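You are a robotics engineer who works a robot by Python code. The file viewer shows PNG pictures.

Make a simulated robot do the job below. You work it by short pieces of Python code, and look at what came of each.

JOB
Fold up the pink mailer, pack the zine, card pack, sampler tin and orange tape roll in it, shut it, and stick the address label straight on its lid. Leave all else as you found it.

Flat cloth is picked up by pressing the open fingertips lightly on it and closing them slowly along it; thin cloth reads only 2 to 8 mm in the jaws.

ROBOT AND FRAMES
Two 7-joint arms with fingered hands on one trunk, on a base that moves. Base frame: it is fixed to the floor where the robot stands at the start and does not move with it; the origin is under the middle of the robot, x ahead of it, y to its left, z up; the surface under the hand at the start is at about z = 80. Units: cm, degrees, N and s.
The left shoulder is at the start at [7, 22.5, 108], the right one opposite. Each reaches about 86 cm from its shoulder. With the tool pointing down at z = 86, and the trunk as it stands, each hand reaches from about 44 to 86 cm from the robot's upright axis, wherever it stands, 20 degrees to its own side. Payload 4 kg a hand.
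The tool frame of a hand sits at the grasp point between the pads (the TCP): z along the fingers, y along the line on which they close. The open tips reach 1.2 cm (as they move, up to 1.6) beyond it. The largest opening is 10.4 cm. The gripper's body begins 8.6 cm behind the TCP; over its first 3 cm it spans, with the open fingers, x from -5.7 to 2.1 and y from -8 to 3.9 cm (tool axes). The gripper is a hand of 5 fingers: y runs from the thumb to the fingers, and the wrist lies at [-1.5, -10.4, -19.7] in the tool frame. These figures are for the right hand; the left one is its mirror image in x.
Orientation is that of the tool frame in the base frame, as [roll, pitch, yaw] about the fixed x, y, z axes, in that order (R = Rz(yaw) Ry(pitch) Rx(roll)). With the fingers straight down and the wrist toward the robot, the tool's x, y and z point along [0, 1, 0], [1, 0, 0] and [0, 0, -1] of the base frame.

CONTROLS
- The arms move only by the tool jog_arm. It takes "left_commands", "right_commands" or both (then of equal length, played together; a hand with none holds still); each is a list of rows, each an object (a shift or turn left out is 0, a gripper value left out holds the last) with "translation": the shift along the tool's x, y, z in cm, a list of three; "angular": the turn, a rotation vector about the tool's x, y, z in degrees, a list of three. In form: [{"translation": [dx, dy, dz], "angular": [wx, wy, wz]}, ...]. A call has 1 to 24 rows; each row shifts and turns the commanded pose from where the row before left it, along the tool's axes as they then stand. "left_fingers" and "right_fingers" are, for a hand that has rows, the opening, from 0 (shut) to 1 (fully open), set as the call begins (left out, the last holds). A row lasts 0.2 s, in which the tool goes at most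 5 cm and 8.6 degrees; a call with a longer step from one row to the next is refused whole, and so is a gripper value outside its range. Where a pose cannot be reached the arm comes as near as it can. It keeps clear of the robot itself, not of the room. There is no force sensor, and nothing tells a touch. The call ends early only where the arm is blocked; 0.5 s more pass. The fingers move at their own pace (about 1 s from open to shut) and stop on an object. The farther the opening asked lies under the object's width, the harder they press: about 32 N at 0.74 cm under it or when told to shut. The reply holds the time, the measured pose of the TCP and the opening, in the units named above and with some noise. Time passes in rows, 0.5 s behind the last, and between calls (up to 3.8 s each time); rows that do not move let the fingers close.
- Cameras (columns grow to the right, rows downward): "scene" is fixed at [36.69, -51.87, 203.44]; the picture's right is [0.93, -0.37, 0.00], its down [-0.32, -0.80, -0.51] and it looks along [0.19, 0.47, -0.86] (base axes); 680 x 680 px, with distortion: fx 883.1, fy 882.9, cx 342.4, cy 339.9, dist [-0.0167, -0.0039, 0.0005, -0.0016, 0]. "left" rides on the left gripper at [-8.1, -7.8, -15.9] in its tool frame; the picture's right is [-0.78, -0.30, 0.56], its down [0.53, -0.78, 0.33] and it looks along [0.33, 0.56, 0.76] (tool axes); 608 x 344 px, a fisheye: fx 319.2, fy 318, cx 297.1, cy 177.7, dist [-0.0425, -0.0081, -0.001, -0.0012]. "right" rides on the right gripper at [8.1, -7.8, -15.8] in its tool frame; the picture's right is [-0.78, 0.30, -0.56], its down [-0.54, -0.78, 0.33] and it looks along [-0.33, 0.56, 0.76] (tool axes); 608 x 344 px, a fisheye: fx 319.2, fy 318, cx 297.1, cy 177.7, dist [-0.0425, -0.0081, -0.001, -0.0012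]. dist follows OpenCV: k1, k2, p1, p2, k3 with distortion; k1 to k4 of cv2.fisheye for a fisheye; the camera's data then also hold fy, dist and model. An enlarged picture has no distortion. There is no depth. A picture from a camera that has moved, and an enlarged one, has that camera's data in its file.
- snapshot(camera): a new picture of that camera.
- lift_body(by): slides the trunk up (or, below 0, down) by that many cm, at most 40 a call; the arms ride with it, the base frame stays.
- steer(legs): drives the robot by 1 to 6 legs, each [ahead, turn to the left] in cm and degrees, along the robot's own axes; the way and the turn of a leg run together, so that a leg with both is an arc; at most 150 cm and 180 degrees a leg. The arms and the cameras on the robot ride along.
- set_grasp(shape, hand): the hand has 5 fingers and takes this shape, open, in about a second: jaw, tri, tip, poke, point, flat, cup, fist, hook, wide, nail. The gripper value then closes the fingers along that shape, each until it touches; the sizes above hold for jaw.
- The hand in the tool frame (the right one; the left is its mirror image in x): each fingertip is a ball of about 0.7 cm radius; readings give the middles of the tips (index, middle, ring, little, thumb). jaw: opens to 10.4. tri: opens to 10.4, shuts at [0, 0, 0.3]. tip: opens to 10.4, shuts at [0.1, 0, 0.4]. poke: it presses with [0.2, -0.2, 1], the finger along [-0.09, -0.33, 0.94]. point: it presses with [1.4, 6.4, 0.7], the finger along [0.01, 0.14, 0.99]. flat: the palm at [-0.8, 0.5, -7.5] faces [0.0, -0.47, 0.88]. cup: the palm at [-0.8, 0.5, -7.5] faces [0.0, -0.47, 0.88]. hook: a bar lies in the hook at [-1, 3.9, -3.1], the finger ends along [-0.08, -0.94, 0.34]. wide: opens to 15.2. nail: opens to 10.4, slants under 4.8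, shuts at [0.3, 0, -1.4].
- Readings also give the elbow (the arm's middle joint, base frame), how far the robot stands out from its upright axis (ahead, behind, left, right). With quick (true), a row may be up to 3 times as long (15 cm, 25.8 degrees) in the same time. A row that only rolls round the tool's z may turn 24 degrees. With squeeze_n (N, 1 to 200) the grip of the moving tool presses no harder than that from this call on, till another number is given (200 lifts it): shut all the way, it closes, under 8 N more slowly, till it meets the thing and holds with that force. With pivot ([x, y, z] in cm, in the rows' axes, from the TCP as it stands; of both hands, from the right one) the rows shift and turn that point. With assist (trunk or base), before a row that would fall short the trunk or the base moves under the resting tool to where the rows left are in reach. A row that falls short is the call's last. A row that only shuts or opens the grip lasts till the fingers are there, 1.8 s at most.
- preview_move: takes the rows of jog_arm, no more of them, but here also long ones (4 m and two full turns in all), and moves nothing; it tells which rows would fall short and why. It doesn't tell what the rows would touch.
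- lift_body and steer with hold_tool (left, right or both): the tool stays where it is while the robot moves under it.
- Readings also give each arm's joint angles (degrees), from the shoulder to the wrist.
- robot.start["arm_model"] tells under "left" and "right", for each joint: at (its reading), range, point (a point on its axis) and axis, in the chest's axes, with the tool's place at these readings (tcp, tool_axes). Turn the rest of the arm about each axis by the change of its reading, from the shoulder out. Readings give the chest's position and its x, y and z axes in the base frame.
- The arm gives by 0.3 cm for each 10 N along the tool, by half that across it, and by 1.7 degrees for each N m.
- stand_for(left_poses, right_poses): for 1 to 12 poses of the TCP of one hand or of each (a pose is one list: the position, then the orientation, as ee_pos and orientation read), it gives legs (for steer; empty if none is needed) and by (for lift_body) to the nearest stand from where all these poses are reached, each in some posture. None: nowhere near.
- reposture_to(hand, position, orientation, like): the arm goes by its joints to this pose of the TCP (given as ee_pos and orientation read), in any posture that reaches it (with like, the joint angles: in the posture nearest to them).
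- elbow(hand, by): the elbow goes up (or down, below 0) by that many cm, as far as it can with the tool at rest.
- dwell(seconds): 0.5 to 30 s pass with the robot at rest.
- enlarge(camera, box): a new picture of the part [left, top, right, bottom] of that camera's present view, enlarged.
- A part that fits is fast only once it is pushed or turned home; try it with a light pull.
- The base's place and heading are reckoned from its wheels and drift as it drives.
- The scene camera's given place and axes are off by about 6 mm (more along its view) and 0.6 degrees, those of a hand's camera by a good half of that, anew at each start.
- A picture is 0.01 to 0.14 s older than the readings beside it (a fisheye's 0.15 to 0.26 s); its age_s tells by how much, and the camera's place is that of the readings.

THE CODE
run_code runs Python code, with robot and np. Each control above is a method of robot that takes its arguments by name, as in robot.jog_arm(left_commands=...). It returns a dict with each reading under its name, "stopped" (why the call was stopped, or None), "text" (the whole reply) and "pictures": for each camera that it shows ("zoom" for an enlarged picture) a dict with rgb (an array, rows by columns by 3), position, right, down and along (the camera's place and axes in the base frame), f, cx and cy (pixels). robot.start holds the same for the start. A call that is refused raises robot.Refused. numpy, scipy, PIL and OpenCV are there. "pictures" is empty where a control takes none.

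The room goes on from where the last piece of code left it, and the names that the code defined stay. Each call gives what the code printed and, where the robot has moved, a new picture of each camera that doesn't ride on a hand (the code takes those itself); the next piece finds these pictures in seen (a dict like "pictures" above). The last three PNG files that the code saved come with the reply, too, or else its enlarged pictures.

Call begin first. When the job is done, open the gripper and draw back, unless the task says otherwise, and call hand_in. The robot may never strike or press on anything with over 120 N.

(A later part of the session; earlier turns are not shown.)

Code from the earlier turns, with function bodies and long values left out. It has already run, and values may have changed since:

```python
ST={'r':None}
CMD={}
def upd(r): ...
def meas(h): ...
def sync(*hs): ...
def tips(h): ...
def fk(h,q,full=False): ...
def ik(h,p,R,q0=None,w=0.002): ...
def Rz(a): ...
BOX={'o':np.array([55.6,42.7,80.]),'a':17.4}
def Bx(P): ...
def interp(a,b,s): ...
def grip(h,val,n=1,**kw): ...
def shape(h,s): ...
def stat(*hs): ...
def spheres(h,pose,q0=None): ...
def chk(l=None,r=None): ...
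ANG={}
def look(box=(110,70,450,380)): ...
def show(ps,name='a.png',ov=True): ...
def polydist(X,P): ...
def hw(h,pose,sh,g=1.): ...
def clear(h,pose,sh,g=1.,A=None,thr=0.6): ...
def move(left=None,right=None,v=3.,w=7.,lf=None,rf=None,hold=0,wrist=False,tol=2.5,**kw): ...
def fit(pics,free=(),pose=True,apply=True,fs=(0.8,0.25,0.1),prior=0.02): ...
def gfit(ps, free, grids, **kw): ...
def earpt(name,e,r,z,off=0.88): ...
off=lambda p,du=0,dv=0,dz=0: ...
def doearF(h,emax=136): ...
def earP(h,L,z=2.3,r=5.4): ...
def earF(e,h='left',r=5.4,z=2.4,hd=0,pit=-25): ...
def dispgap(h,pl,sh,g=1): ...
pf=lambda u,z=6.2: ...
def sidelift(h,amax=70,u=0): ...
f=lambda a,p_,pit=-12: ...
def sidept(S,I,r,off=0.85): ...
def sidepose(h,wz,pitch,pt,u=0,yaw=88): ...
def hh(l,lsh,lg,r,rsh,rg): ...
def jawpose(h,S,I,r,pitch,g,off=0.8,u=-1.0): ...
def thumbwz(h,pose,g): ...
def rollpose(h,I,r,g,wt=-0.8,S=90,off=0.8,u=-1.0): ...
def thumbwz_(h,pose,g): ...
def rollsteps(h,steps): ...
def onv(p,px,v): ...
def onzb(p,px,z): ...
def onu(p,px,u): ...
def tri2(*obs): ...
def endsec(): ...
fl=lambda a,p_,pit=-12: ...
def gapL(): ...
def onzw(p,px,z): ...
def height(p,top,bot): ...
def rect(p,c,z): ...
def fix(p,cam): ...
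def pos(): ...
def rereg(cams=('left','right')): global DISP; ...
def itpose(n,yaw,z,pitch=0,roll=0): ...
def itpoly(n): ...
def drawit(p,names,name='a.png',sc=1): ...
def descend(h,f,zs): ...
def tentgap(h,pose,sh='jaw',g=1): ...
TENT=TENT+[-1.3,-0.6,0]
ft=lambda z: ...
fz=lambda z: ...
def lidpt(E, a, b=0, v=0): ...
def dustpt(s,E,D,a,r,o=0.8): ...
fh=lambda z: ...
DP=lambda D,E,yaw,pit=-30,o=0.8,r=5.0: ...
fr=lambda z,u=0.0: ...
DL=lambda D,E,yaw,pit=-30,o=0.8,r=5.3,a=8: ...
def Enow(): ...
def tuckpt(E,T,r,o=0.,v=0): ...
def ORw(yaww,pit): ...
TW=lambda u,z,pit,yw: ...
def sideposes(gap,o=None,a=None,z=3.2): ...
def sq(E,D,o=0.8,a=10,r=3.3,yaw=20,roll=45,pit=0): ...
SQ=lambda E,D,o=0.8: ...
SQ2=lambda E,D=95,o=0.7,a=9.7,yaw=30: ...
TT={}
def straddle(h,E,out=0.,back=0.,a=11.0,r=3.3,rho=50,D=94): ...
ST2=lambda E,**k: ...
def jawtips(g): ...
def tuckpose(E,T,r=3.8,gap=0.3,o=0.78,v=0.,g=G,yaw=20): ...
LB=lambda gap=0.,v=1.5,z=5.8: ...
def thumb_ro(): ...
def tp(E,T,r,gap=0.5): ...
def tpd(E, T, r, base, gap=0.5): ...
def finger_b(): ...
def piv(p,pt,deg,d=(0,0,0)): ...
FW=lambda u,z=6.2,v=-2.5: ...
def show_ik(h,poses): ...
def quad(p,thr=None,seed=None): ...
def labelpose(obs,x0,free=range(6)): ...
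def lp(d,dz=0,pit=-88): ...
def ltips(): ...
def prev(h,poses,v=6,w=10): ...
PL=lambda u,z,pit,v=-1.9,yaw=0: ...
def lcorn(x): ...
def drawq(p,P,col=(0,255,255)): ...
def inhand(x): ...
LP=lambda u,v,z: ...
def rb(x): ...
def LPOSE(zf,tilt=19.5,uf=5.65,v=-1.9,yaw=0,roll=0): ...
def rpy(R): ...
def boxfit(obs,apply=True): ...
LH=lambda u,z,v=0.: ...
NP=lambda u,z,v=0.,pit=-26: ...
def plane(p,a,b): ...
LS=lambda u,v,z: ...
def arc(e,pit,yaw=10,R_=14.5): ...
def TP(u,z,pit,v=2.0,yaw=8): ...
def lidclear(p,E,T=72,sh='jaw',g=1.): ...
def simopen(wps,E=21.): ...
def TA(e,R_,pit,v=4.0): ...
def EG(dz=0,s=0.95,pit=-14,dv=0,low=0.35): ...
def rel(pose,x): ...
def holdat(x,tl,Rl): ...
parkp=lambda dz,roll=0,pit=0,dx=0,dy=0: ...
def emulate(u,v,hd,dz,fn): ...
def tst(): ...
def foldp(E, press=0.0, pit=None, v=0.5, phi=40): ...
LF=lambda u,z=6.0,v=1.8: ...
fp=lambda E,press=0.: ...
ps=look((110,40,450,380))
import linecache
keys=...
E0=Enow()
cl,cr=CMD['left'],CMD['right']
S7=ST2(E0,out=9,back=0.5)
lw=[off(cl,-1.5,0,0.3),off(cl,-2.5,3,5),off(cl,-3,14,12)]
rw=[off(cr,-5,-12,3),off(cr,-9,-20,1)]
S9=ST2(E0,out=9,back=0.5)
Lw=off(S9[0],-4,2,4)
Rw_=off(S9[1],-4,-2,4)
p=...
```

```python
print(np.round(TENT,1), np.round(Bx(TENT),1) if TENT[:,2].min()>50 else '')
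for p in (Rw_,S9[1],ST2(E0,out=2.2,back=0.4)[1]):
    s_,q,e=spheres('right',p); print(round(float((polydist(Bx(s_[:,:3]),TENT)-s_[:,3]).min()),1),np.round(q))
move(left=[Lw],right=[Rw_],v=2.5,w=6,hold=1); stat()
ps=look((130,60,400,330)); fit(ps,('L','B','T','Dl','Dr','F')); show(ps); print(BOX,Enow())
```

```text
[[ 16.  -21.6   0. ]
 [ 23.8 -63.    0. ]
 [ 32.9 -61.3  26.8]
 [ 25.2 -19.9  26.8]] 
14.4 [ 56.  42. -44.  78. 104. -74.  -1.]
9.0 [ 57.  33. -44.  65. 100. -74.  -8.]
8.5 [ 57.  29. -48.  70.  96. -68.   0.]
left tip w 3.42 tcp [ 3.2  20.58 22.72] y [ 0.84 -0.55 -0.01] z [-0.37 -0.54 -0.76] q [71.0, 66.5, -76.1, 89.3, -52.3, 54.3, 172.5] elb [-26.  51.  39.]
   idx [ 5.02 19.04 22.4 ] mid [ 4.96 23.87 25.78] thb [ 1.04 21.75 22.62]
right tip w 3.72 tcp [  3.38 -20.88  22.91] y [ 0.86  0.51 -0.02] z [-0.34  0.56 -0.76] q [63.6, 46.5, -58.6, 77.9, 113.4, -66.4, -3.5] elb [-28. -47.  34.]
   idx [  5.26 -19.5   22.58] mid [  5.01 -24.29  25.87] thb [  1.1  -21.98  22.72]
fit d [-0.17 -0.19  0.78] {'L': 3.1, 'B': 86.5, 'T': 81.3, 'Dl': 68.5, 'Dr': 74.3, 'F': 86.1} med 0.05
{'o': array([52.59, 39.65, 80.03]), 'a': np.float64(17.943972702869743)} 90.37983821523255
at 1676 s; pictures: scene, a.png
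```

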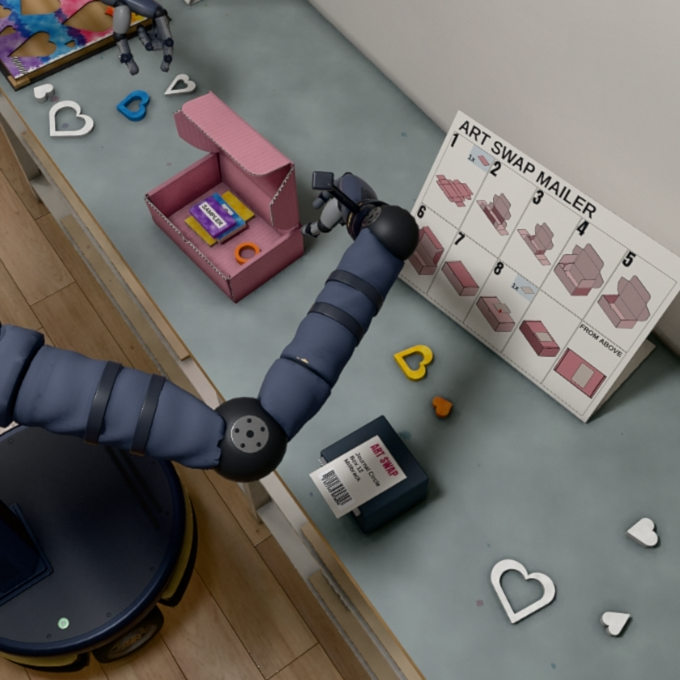

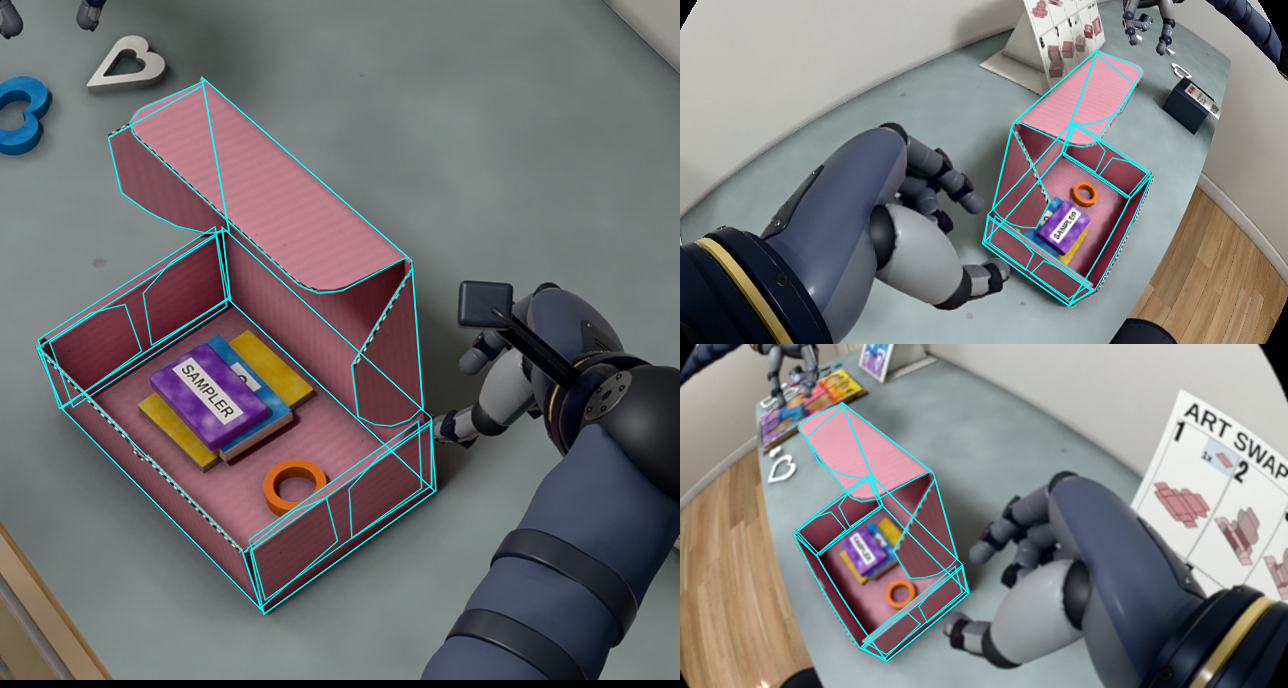

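```python
E0=Enow()
arc=[(85,10.7,92,50),(80,10.55,92,48),(75,10.45,92,46),(70,10.4,92,44),(66,10.4,91,43),(60,10.4,91,42),(54,10.4,91,40),(48,10.4,91,38),(41,10.2,91,35),(37,10.3,91,35),(34,10.6,91,35)]
seq=[ST2(E0,out=7,back=0.5),ST2(E0,out=2.2,back=0.4)]+[ST2(E,a=a,D=D,rho=rho) for E,a,D,rho in arc]
print(prev('left',[s[0] for s in seq])); print(prev('right',[s[1] for s in seq]))
show_ik('left',[s[0] for s in seq][::2])
q0=np.array(ST['r']['left_joint angles'])
Pl=off(Lw,-6,6,8)
qa,e=ik('left',*Pl); print(np.round(qa),e)
q,e=ik('left',*Pl,np.array([63,46,-58,78,113,-66,-3.])); print(np.round(q),e)
for t in np.linspace(0,1,9):
    p,Rr=fk('left',qa+(q-qa)*t); X,r_,N=hw('left',(p,Rr),'tip',0.33)
    print('  ',np.round(Bx(p),1),'low',round(float((X[:,2]-r_).min()),1),clear('left',(p,Rr),'tip',0.33,thr=6))
```

```text
every row is in reach
left fingertips at the last pose, as now bent (base frame): [[49.6, 47.4, 94.1], [46.3, 52.0, 95.6], [46.9, 53.9, 95.7], [47.3, 55.1, 95.8], [46.6, 49.4, 90.8]]
every row is in reach
right fingertips at the last pose, as now bent (base frame): [[54.8, 31.3, 94.2], [54.8, 25.6, 95.4], [56.3, 24.4, 95.4], [57.4, 23.6, 95.6], [53.4, 28.1, 90.8]]
[ 71.  58. -81.  82. -52.  48. 170.] 0.0 elb [-21.  48.  38.] wr [ 6. 34. 33.]
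[  86.   54. -104.   92.  -47.   29.  170.] 0.0 elb [-19.  47.  42.] wr [ 3. 27. 32.]
[  79.   59. -100.   98.  -46.   21.  161.] 0.0 elb [-21.  49.  40.] wr [ 0. 28. 30.]
[ 70.  62. -92. 103. -44.  17. 149.] 0.0 elb [-23.  50.  37.] wr [-3. 29. 28.]
[ 50.  64. -74. 106. -40.  13. 129.] 0.0 elb [-26.  51.  33.] wr [-6. 29. 25.]
[ 26.  60. -51. 105. -33.  19. 104.] 0.0 elb [-30.  50.  28.] wr [-8. 30. 21.]
[ 16.  57. -42. 106. -32.  20.  93.] 0.0 elb [-33.  50.  25.] wr [-10.  30.  19.]
[ 115.   81. -116.   99.  -40.   59.  170.] 0.008136181468511326
[ 60.  80. -53.  99. 129. -66.  -2.] 0.0006355466377574766
   [-2.2 26.9 30.9] low 29.8 {}
   [ 2.6 23.5 37.7] low 35.7 {}
   [ 8.2 24.2 43.3] low 40.7 {}
   [13.4 27.8 45.6] low 40.7 {}
   [16.6 31.9 43.4] low 40.7 {}
   [16.6 34.1 38.1] low 36.0 {}
   [12.8 33.2 32.6] low 31.0 {}
   [ 6.  30.1 29.8] low 28.7 {}
   [-2.2 26.9 30.9] low 29.8 {}
at 1676 s; pictures: scene
```

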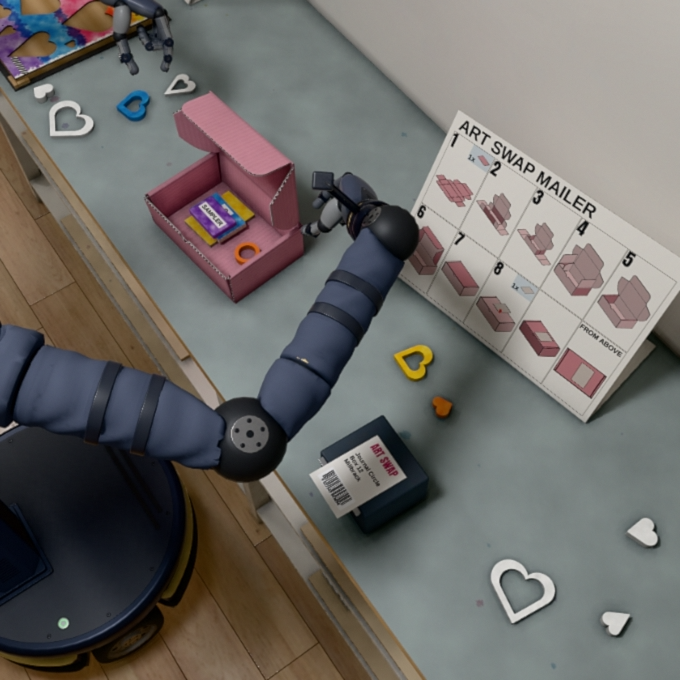

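```python
pe=seq[-1][0]
later=[off(pe,2,5,3),off(pe,8,7,4),off(LB(4),-2.5,8,6),off(LB(2.5),-2.5,2,1.5),off(LB(0.05,v=0.5),-2.5)]
print(prev('left',[s[0] for s in seq[::3]]+[pe]+later))
for q0 in (np.array([16,57,-42,106,-32,20,93.]),np.array([16,57,-42,106,148,-20,-87.])):
    for p in later:
        q0,e=ik('left',*p,q0); print(np.round(q0),round(e,2))
```

```text
every row is in reach
left fingertips at the last pose, as now bent (base frame): [[59.9, 40.6, 85.3], [60.1, 44.7, 89.5], [60.9, 46.4, 89.4], [61.6, 47.5, 89.4], [56.0, 43.4, 86.1]]
[ 16.  62. -37. 104. -28.  27.  94.] 0.0
[ 28.  58. -41.  91. -31.  35.  99.] 0.0
[ 70.  31. -76.  53. -65.  69. 157.] 0.0
[ 66.  25. -78.  53. -68.  62. 159.] 0.0
[ 65.  25. -80.  59. -70.  57. 165.] 0.0
[ 16.  62. -37. 104. 152. -27. -86.] 0.0
[ 28.  58. -41.  91. 149. -35. -81.] 0.0
[ 70.  31. -76.  53. 115. -69. -23.] 0.0
[ 66.  25. -78.  53. 112. -62. -21.] 0.0
[ 65.  25. -80.  59. 110. -57. -15.] 0.0
at 1676 s; pictures: scene
```

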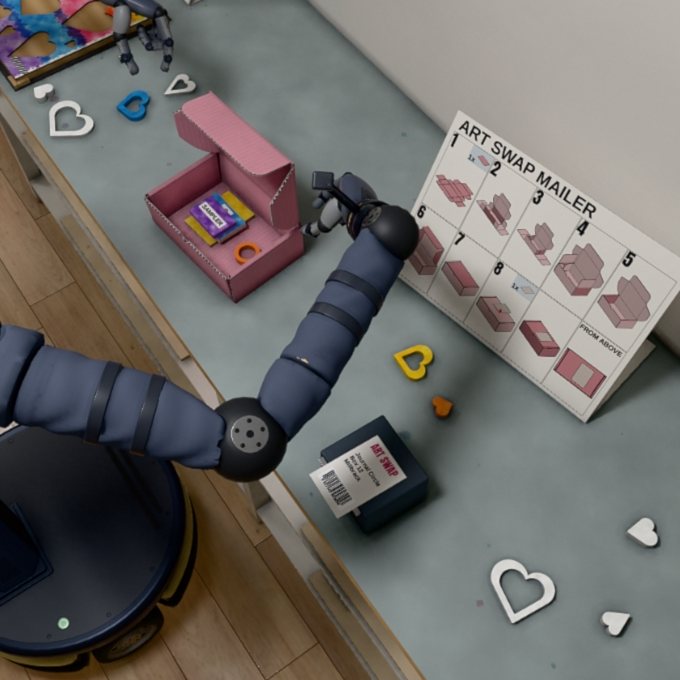

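```python
for h in ('left','right'):
    p,R=meas(h); t=(tips(h)-p)@R; TT[h]=(t[0],t[4]); print(np.round(t[[0,4]],2).tolist())
seq=[ST2(E0,out=7,back=0.5),ST2(E0,out=2.2,back=0.4)]
print(clear('left',seq[1][0],'tip',0.33,thr=0.8),clear('right',seq[1][1],'tip',0.33,thr=0.8))
move(left=[s[0] for s in seq],right=[s[1] for s in seq],v=2,hold=1); stat()
ps=look((130,60,380,310)); show(ps,'b.png',ov=False)
```

```text
[[-0.03, 2.38, 0.41], [-0.07, -2.44, 0.23]]
[[-0.02, 2.32, 0.37], [0.01, -2.52, 0.31]]
{'L:idxT': 0.4, 'Dl:idxT': 0.4, 'Dl:thbT': 0.7} {'L:idxT': 0.4, 'Dr:idxT': 0.4}
left tip w 3.42 tcp [ 7.27 12.19 18.68] y [ 0.87 -0.5   0.03] z [-0.3  -0.57 -0.76] q [85.7, 54.8, -103.0, 87.6, -44.7, 33.1, 172.4] elb [-19.  47.  41.]
   idx [ 9.19 10.75 18.45] mid [ 8.71 15.6  21.77] thb [ 5.05 13.23 18.48]
right tip w 3.72 tcp [  7.17 -12.11  18.94] y [0.86 0.51 0.01] z [-0.32  0.56 -0.76] q [64.4, 33.6, -63.2, 70.5, 108.0, -59.3, -2.9] elb [-24. -41.  32.]
   idx [  9.06 -10.74  18.66] mid [  8.73 -15.53  21.94] thb [  4.9  -13.21  18.7 ]
at 1678 s; pictures: scene, b.png
```

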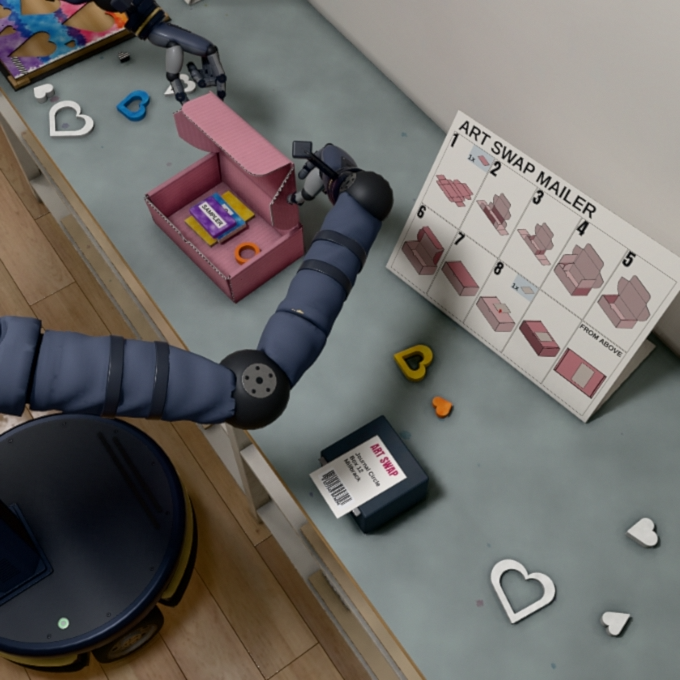

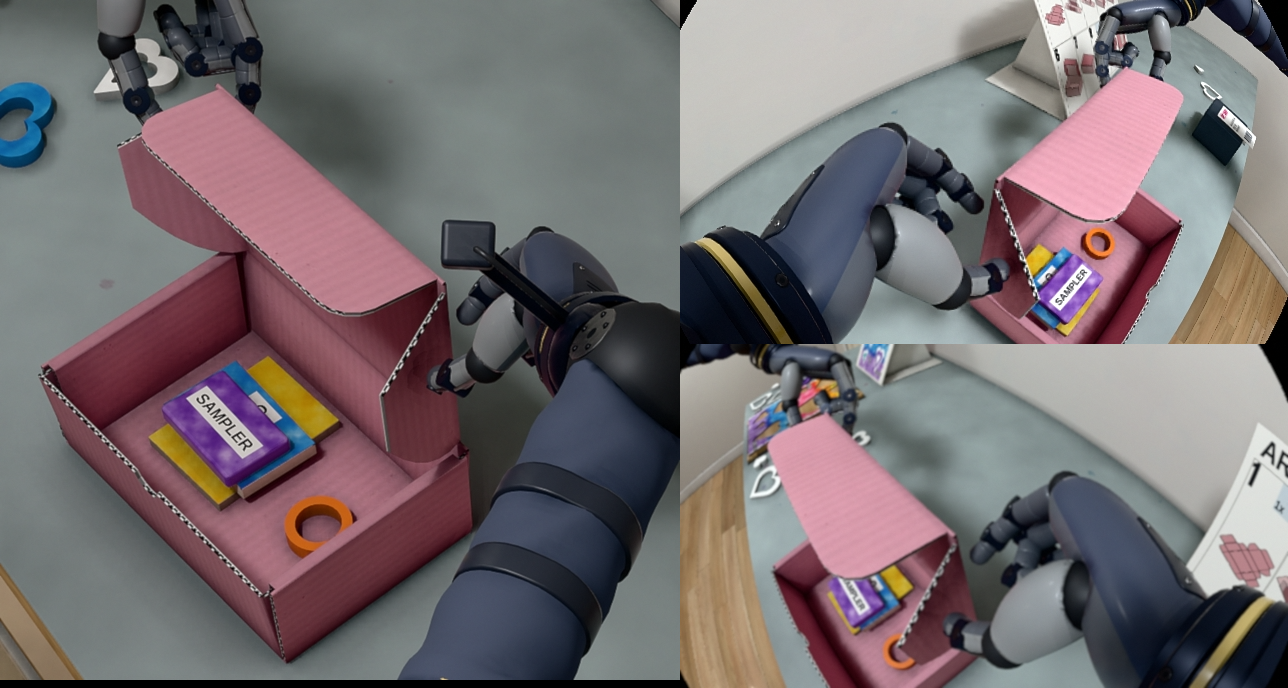

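```python
seq=[ST2(E0,back=0.15,D=92)]
move(left=[s[0] for s in seq],right=[s[1] for s in seq],v=0.5); stat()
ps=look((130,60,380,310)); show(ps,'b.png',ov=False)
seq=[ST2(E,a=a,D=92,rho=rho) for E,a,rho in [(85,10.7,50),(80,10.55,48),(75,10.45,46),(70,10.4,44)]]
move(left=[s[0] for s in seq],right=[s[1] for s in seq],v=0.5); stat()
ps=look((130,60,380,310)); ANG.update(Dl=90,Dr=90); gfit(ps,('L',),(range(0,35,4),)); fit(ps,('L','T','Dl','Dr','B')); show(ps); print(BOX,Enow())
```

```text
left tip w 3.2 tcp [ 6.97 10.05 18.77] y [ 0.86 -0.51  0.03] z [-0.31 -0.57 -0.76] q [88.8, 52.6, -107.1, 88.6, -43.1, 30.4, 173.1] elb [-18.  46.  42.]
   idx [ 8.88  8.59 18.54] mid [ 8.45 13.44 21.86] thb [ 4.66 11.27 18.35]
right tip w 3.75 tcp [  6.98 -10.08  18.8 ] y [0.86 0.52 0.  ] z [-0.33  0.55 -0.77] q [64.5, 32.0, -63.9, 71.5, 106.5, -58.2, -0.8] elb [-23. -40.  31.]
   idx [ 8.86 -8.69 18.51] mid [  8.57 -13.47  21.81] thb [  4.56 -11.34  18.56]
left tip w 3.32 tcp [ 3.19  9.98 17.  ] y [ 0.8  -0.5   0.32] z [-0.09 -0.63 -0.77] q [75.4, 61.4, -100.1, 102.1, -34.5, 12.3, 144.8] elb [-23.  50.  40.]
   idx [ 5.05  8.51 17.47] mid [ 3.78 13.64 20.08] thb [ 1.16 11.   16.03]
right tip w 3.62 tcp [  3.25 -10.09  17.36] y [0.8  0.52 0.3 ] z [-0.1   0.62 -0.78] q [50.6, 40.8, -58.3, 88.1, 106.6, -41.6, -14.6] elb [-29. -43.  28.]
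   idx [ 5.08 -8.67 17.77] mid [  3.97 -13.74  20.4 ] thb [  1.22 -11.26  16.45]
fit d [-0.72 -0.07 -0.01] {'L': 19.5} med 0.06
fit d [-0.    0.04  0.05] {'L': 21.5, 'T': 80.5, 'Dl': 92.3, 'Dr': 87.1, 'B': 85.2} med 0.05
{'o': array([51.91, 39.39, 80.03]), 'a': np.float64(17.989200321116783)} 73.34694887949337
at 1681 s; pictures: scene, b.png, a.png
```

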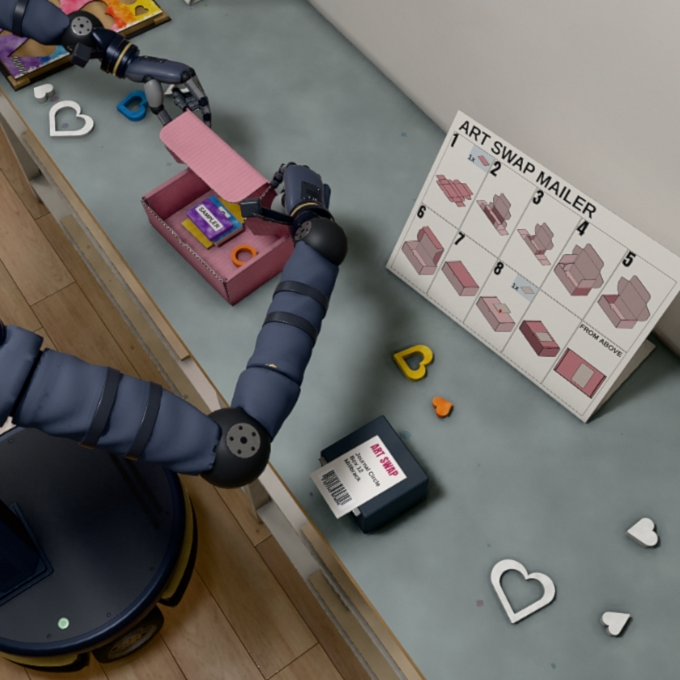

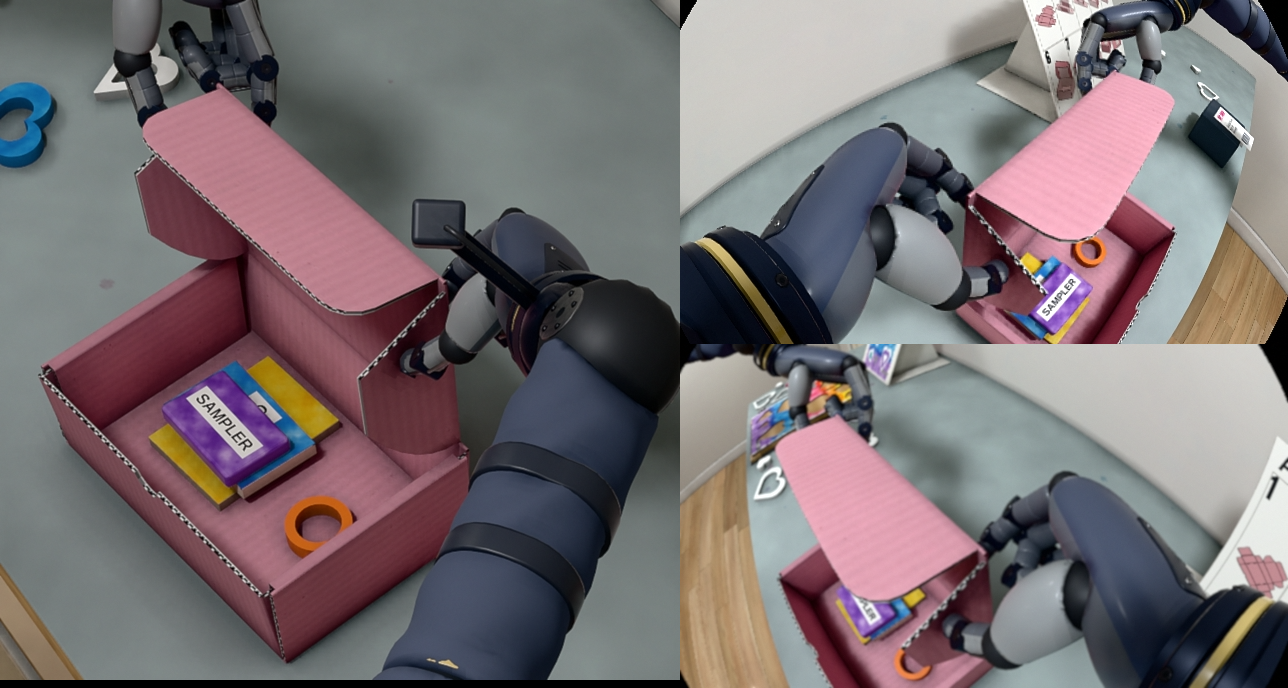

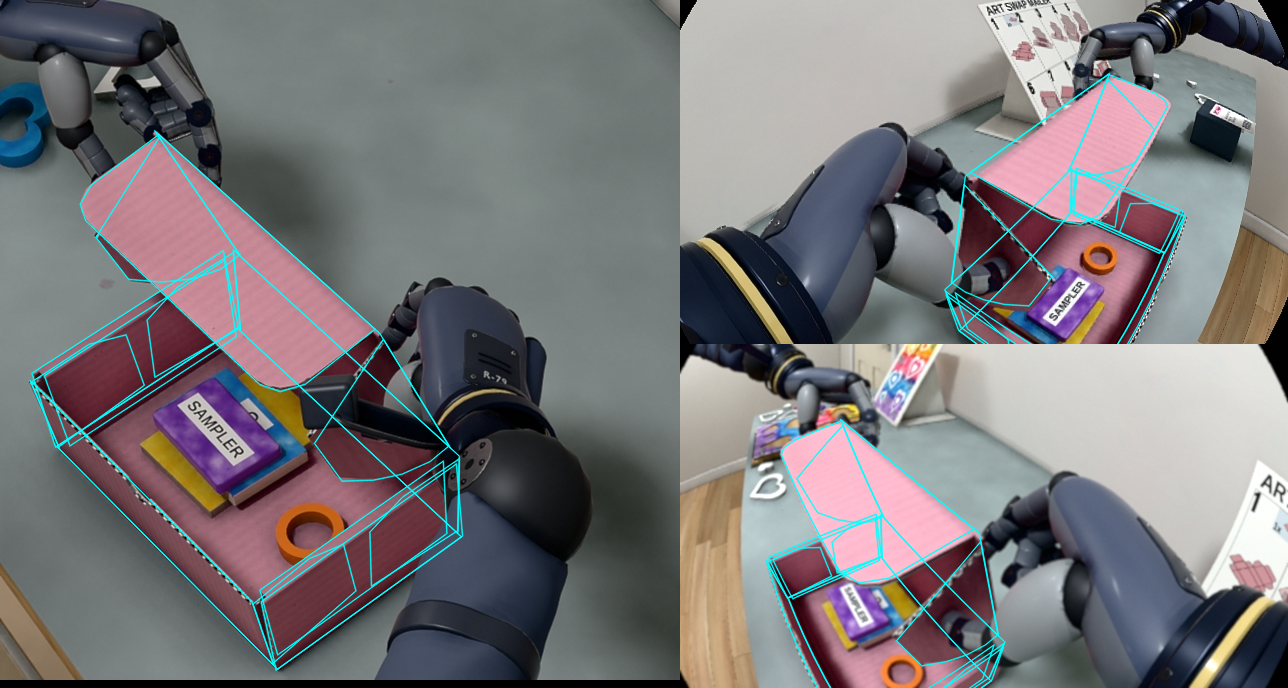

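```python
DV={'left':0.05,'right':0.25}
def ST3(E,**k):
    l,r=ST2(E,**k); return off(l,0,DV['left']),off(r,0,DV['right'])
seq=[ST3(E,a=10.4,D=92,rho=rho) for E,rho in [(72,44),(68,43),(63,42),(57,41)]]
move(left=[s[0] for s in seq],right=[s[1] for s in seq],v=0.5); stat()
ps=look((120,70,370,320)); gfit(ps,('L',),(range(20,45,4),)); fit(ps,('L','T','Dl','Dr','B')); show(ps,'b.png',ov=False); show(ps); print(BOX,Enow())
```

```text
left tip w 3.27 tcp [ 1.34 10.06 15.89] y [ 0.71 -0.5   0.49] z [ 0.05 -0.66 -0.75] q [50.2, 64.5, -76.4, 107.5, -31.2, 9.2, 123.1] elb [-26.  51.  34.]
   idx [ 3.03  8.58 16.77] mid [ 1.41 13.84 18.88] thb [-0.43 11.07 14.5 ]
right tip w 3.28 tcp [ 1.42 -9.88 15.92] y [0.71 0.51 0.47] z [ 0.04  0.65 -0.76] q [40.0, 43.8, -52.7, 95.7, 108.5, -33.8, -28.7] elb [-33. -45.  26.]
   idx [ 2.98 -8.46 16.92] mid [  1.62 -13.9   19.22] thb [  0.04 -10.93  14.75]
fit d [-0.58  0.07 -0.03] {'L': 34.6} med 0.06
fit d [ 0.01 -0.02 -0.03] {'L': 34.8, 'T': 78.4, 'Dl': 91.8, 'Dr': 92.9, 'B': 85.1} med 0.05
{'o': array([51.35, 39.26, 80.03]), 'a': np.float64(17.93210692711287)} 60.125299481390456
at 1683 s; pictures: scene, b.png, a.png
```

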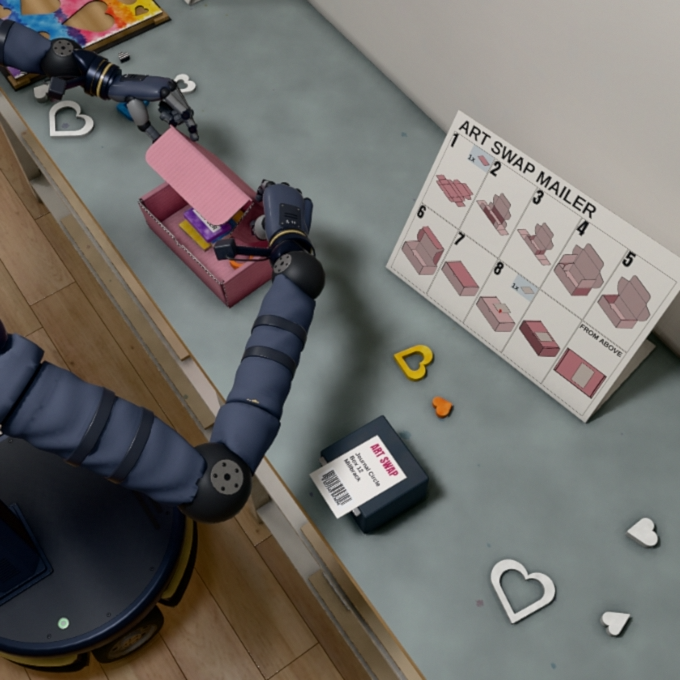

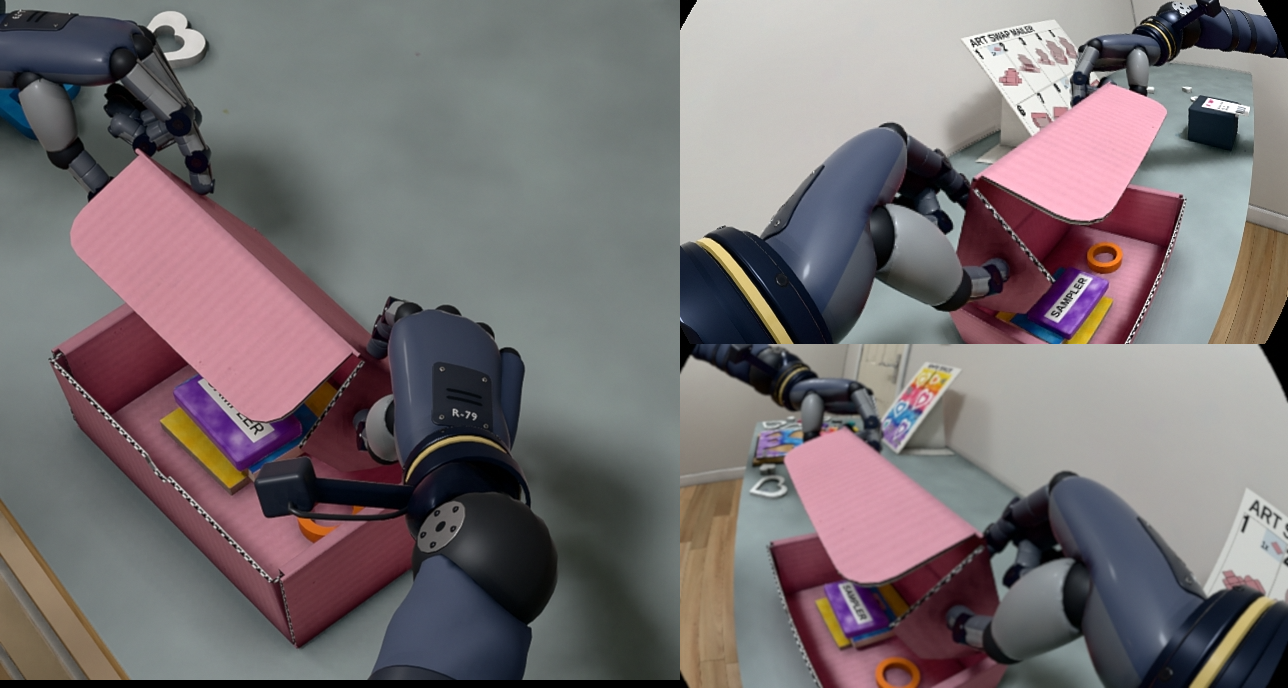

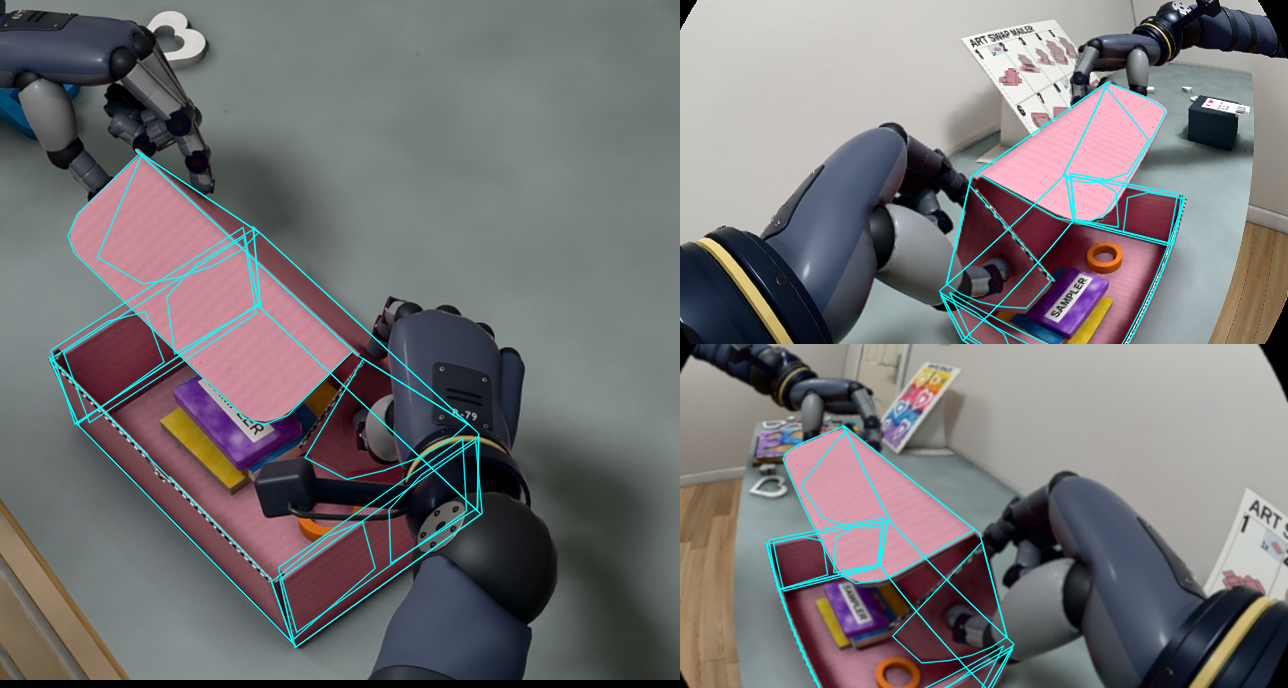

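```python
DV={'left':0.1,'right':0.05}
seq=[ST3(E,a=a,D=91.5,rho=rho) for E,a,rho in [(55,10.4,40),(48,10.4,38),(43,10.3,36)]]
chk(*seq[-1])
move(left=[s[0] for s in seq],right=[s[1] for s in seq],v=0.5); stat()
ps=look((120,80,370,330)); gfit(ps,('L',),(range(36,60,4),)); fit(ps,('L','T','Dl','Dr','B')); show(ps,'b.png',ov=False); show(ps); print(BOX,Enow())
```

```text
gap 26.9 (5, 5) | L [ 20  59 -47 107 -26  16  97] 0.0 low 14.7 | R [ 26  41 -41  96 117 -36 -54] 0.0 low 15.0
left tip w 3.53 tcp [-0.29 10.18 13.9 ] y [ 0.57 -0.5   0.65] z [ 0.16 -0.71 -0.68] q [19.8, 59.3, -46.8, 106.8, -26.2, 16.8, 97.4] elb [-31.  50.  27.]
   idx [ 1.18  8.71 15.24] mid [-0.57 14.18 16.56] thb [-1.71 11.26 11.96]
right tip w 3.07 tcp [ -0.25 -10.19  14.1 ] y [0.58 0.51 0.63] z [ 0.15  0.69 -0.7 ] q [26.2, 41.4, -41.5, 96.2, 118.1, -35.2, -54.4] elb [-37. -43.  22.]
   idx [ 1.19 -8.75 15.31] mid [ -0.49 -14.31  17.01] thb [ -1.46 -11.03  12.46]
fit d [-0.45 -0.02 -0.32] {'L': 49.5} med 0.08
fit d [ 0.05 -0.04  0.04] {'L': 48.6, 'T': 76.6, 'Dl': 90.6, 'Dr': 95.2, 'B': 85.9} med 0.07
{'o': array([50.98, 39.08, 80.03]), 'a': np.float64(17.652142369339202)} 45.485361766448165
at 1685 s; pictures: scene, b.png, a.png
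```

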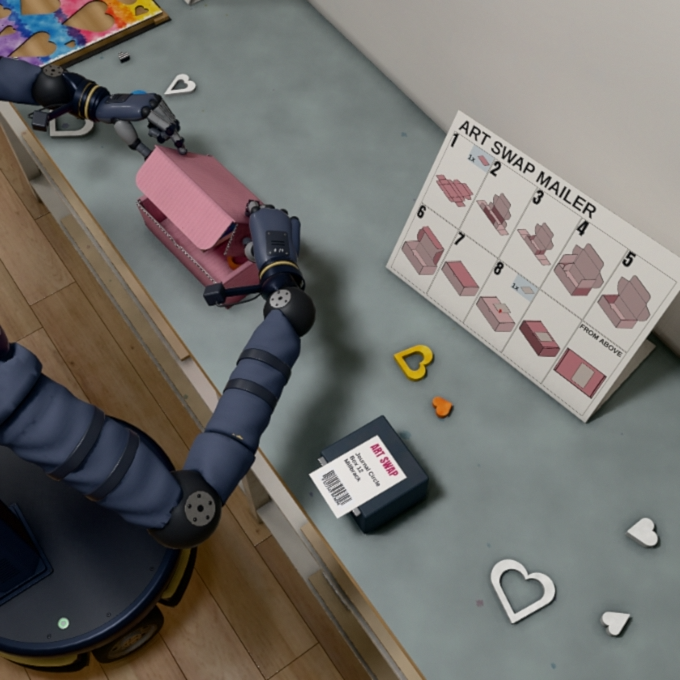

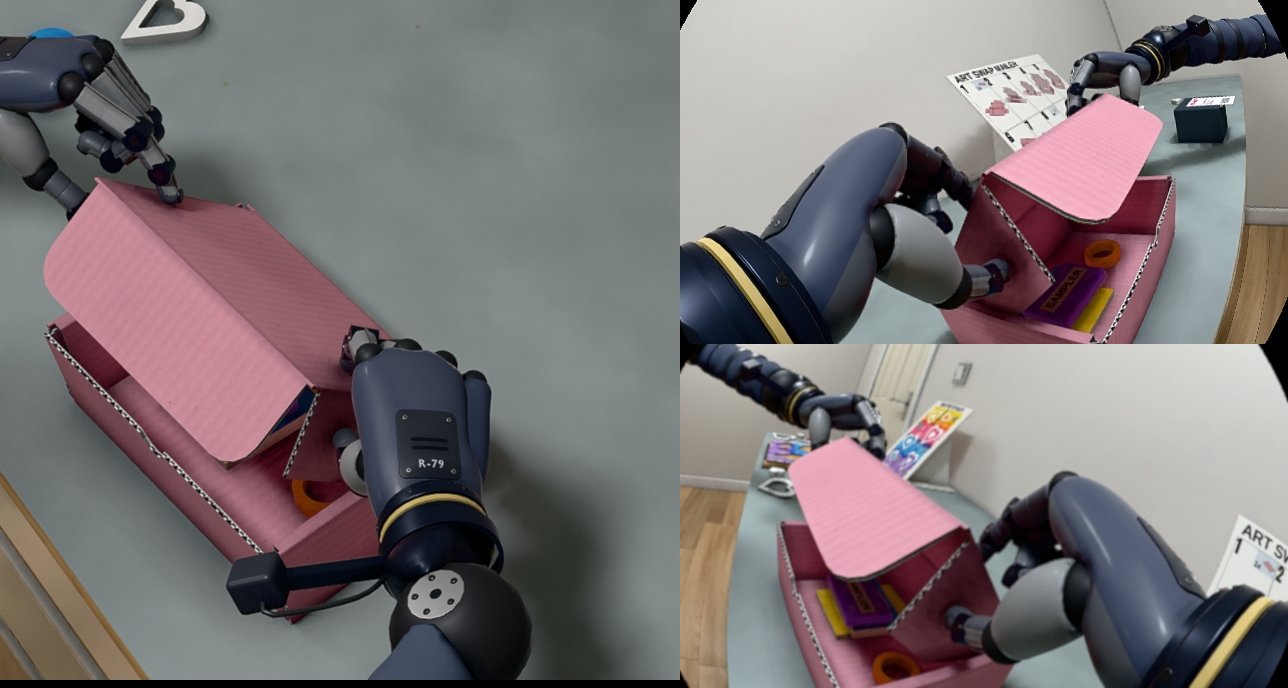

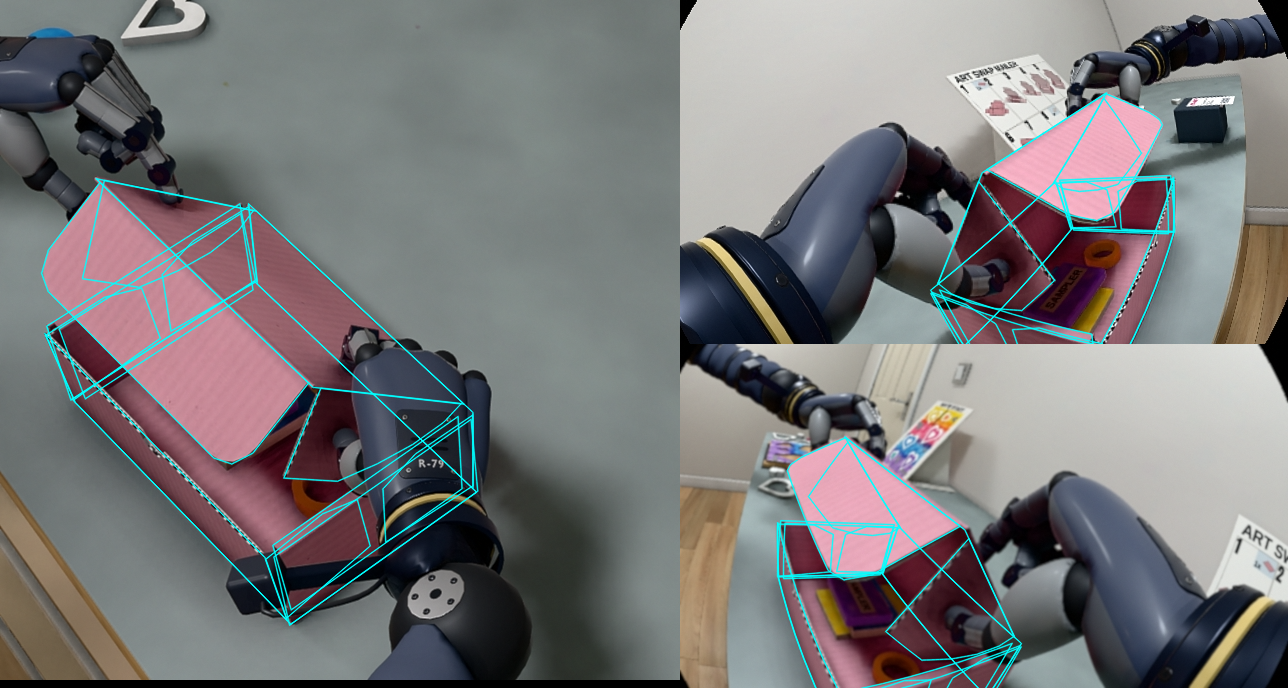

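```python
DV={'left':0.05,'right':-0.1}
seq=[ST3(E,a=a,D=91,rho=35) for E,a in [(41,10.2),(37,10.4),(34,10.6)]]
A=dict(ANG,L=180-ANG['B']-35); print(clear('left',seq[-1][0],'tip',0.33,A),clear('right',seq[-1][1],'tip',0.33,A)); chk(*seq[-1])
move(left=[s[0] for s in seq],right=[s[1] for s in seq],v=0.4,w=1.5,hold=2); stat()
ps=look((120,80,370,330)); gfit(ps,('L',),(range(48,68,3),)); fit(ps,('L','T','Dl','Dr','B','F')); show(ps); print(BOX,Enow())
```

```text
{'L:idx': 0.3, 'L:idxT': -0.2, 'Dl:thbT': 0.0} {'L:idx': 0.4, 'L:idxT': -0.2, 'Dr:thbT': 0.3}
gap 27.2 (5, 5) | L [  8  54 -36 107 -26  21  84] 0.0 low 12.9 | R [ 18  39 -35  97 121 -37 -70] 0.0 low 13.1
left tip w 3.45 tcp [-1.49 10.22 12.79] y [ 0.46 -0.5   0.73] z [ 0.25 -0.72 -0.65] q [8.1, 54.7, -36.2, 106.9, -26.0, 20.8, 83.7] elb [-34.  49.  25.]
   idx [-0.19  8.73 14.25] mid [-2.12 14.23 15.36] thb [-2.67 11.24 10.66]
right tip w 3.12 tcp [ -1.49 -10.27  12.77] y [0.47 0.52 0.71] z [ 0.24  0.7  -0.67] q [18.0, 39.8, -35.4, 97.5, 122.5, -36.7, -70.3] elb [-39. -42.  20.]
   idx [-0.19 -8.76 14.25] mid [ -2.05 -14.41  15.59] thb [ -2.43 -11.12  10.97]
fit d [-0.38 -0.01 -0.19] {'L': 57.8} med 0.13
fit d [ 0.13 -0.07 -0.24] {'L': 53.6, 'T': 76.5, 'Dl': 90.9, 'Dr': 92.6, 'B': 89.9, 'F': 85.5} med 0.05
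{'o': array([50.77, 38.93, 80.03]), 'a': np.float64(17.22039565209369)} 36.523587720531765
at 1688 s; pictures: scene, a.png
```

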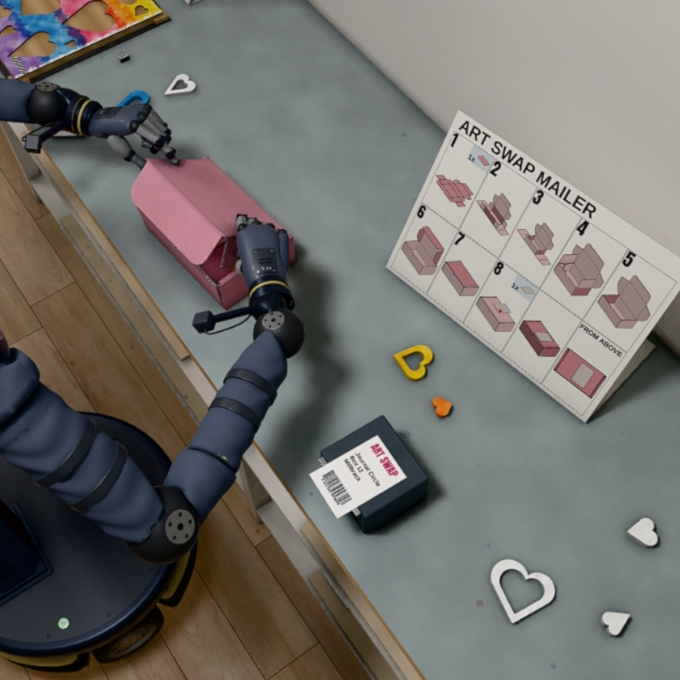

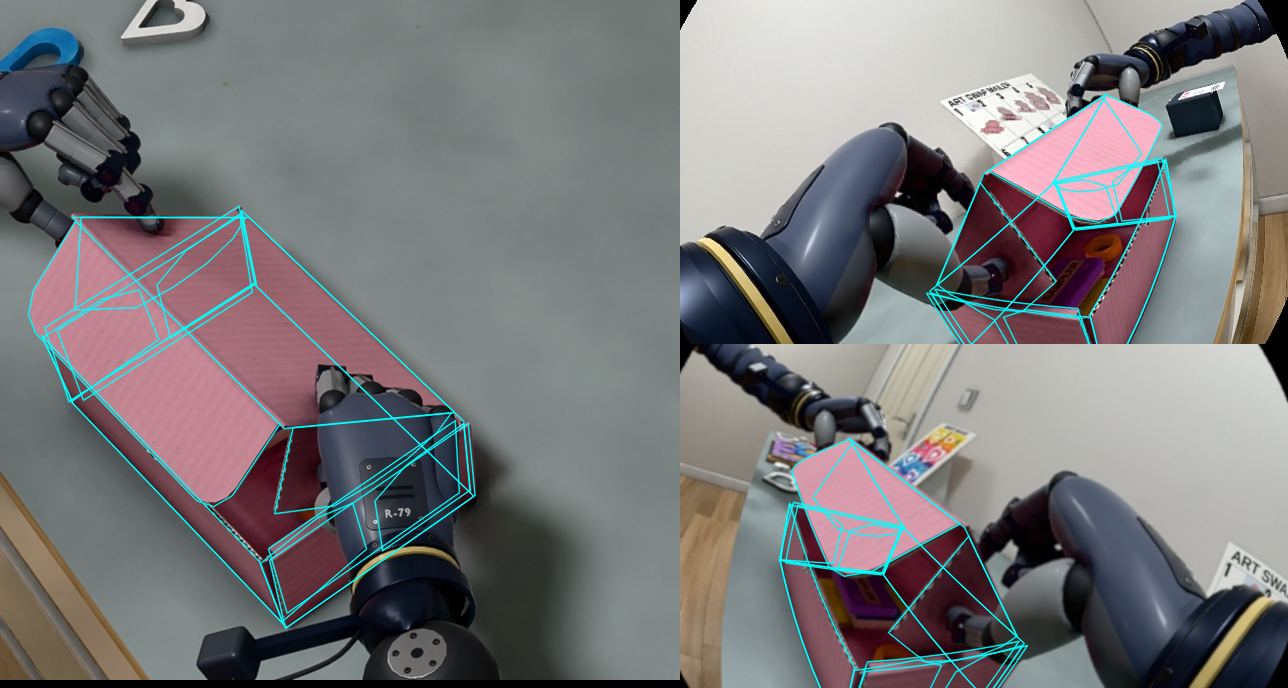

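```python
p0=CMD['right']
move(right=[off(p0,0.5,-1.2,0.6)],v=0.4)
move(right=[off(p0,1,-4,3),off(p0,1,-7,10)],v=2)
ps=look((120,80,370,330)); fit(ps,('L','T','F','Dr','B'),fs=(0.4,0.2,0.1)); print(BOX,Enow()); show(ps,'b.png')
```

```text
fit d [ 0.01 -0.03  0.17] {'L': 52.9, 'T': 76.5, 'F': 85.3, 'Dr': 88.7, 'B': 90.1} med 0.04
{'o': array([50.78, 38.9 , 80.03]), 'a': np.float64(17.394986981990517)} 36.95856866689621
at 1691 s; pictures: scene, b.png
```

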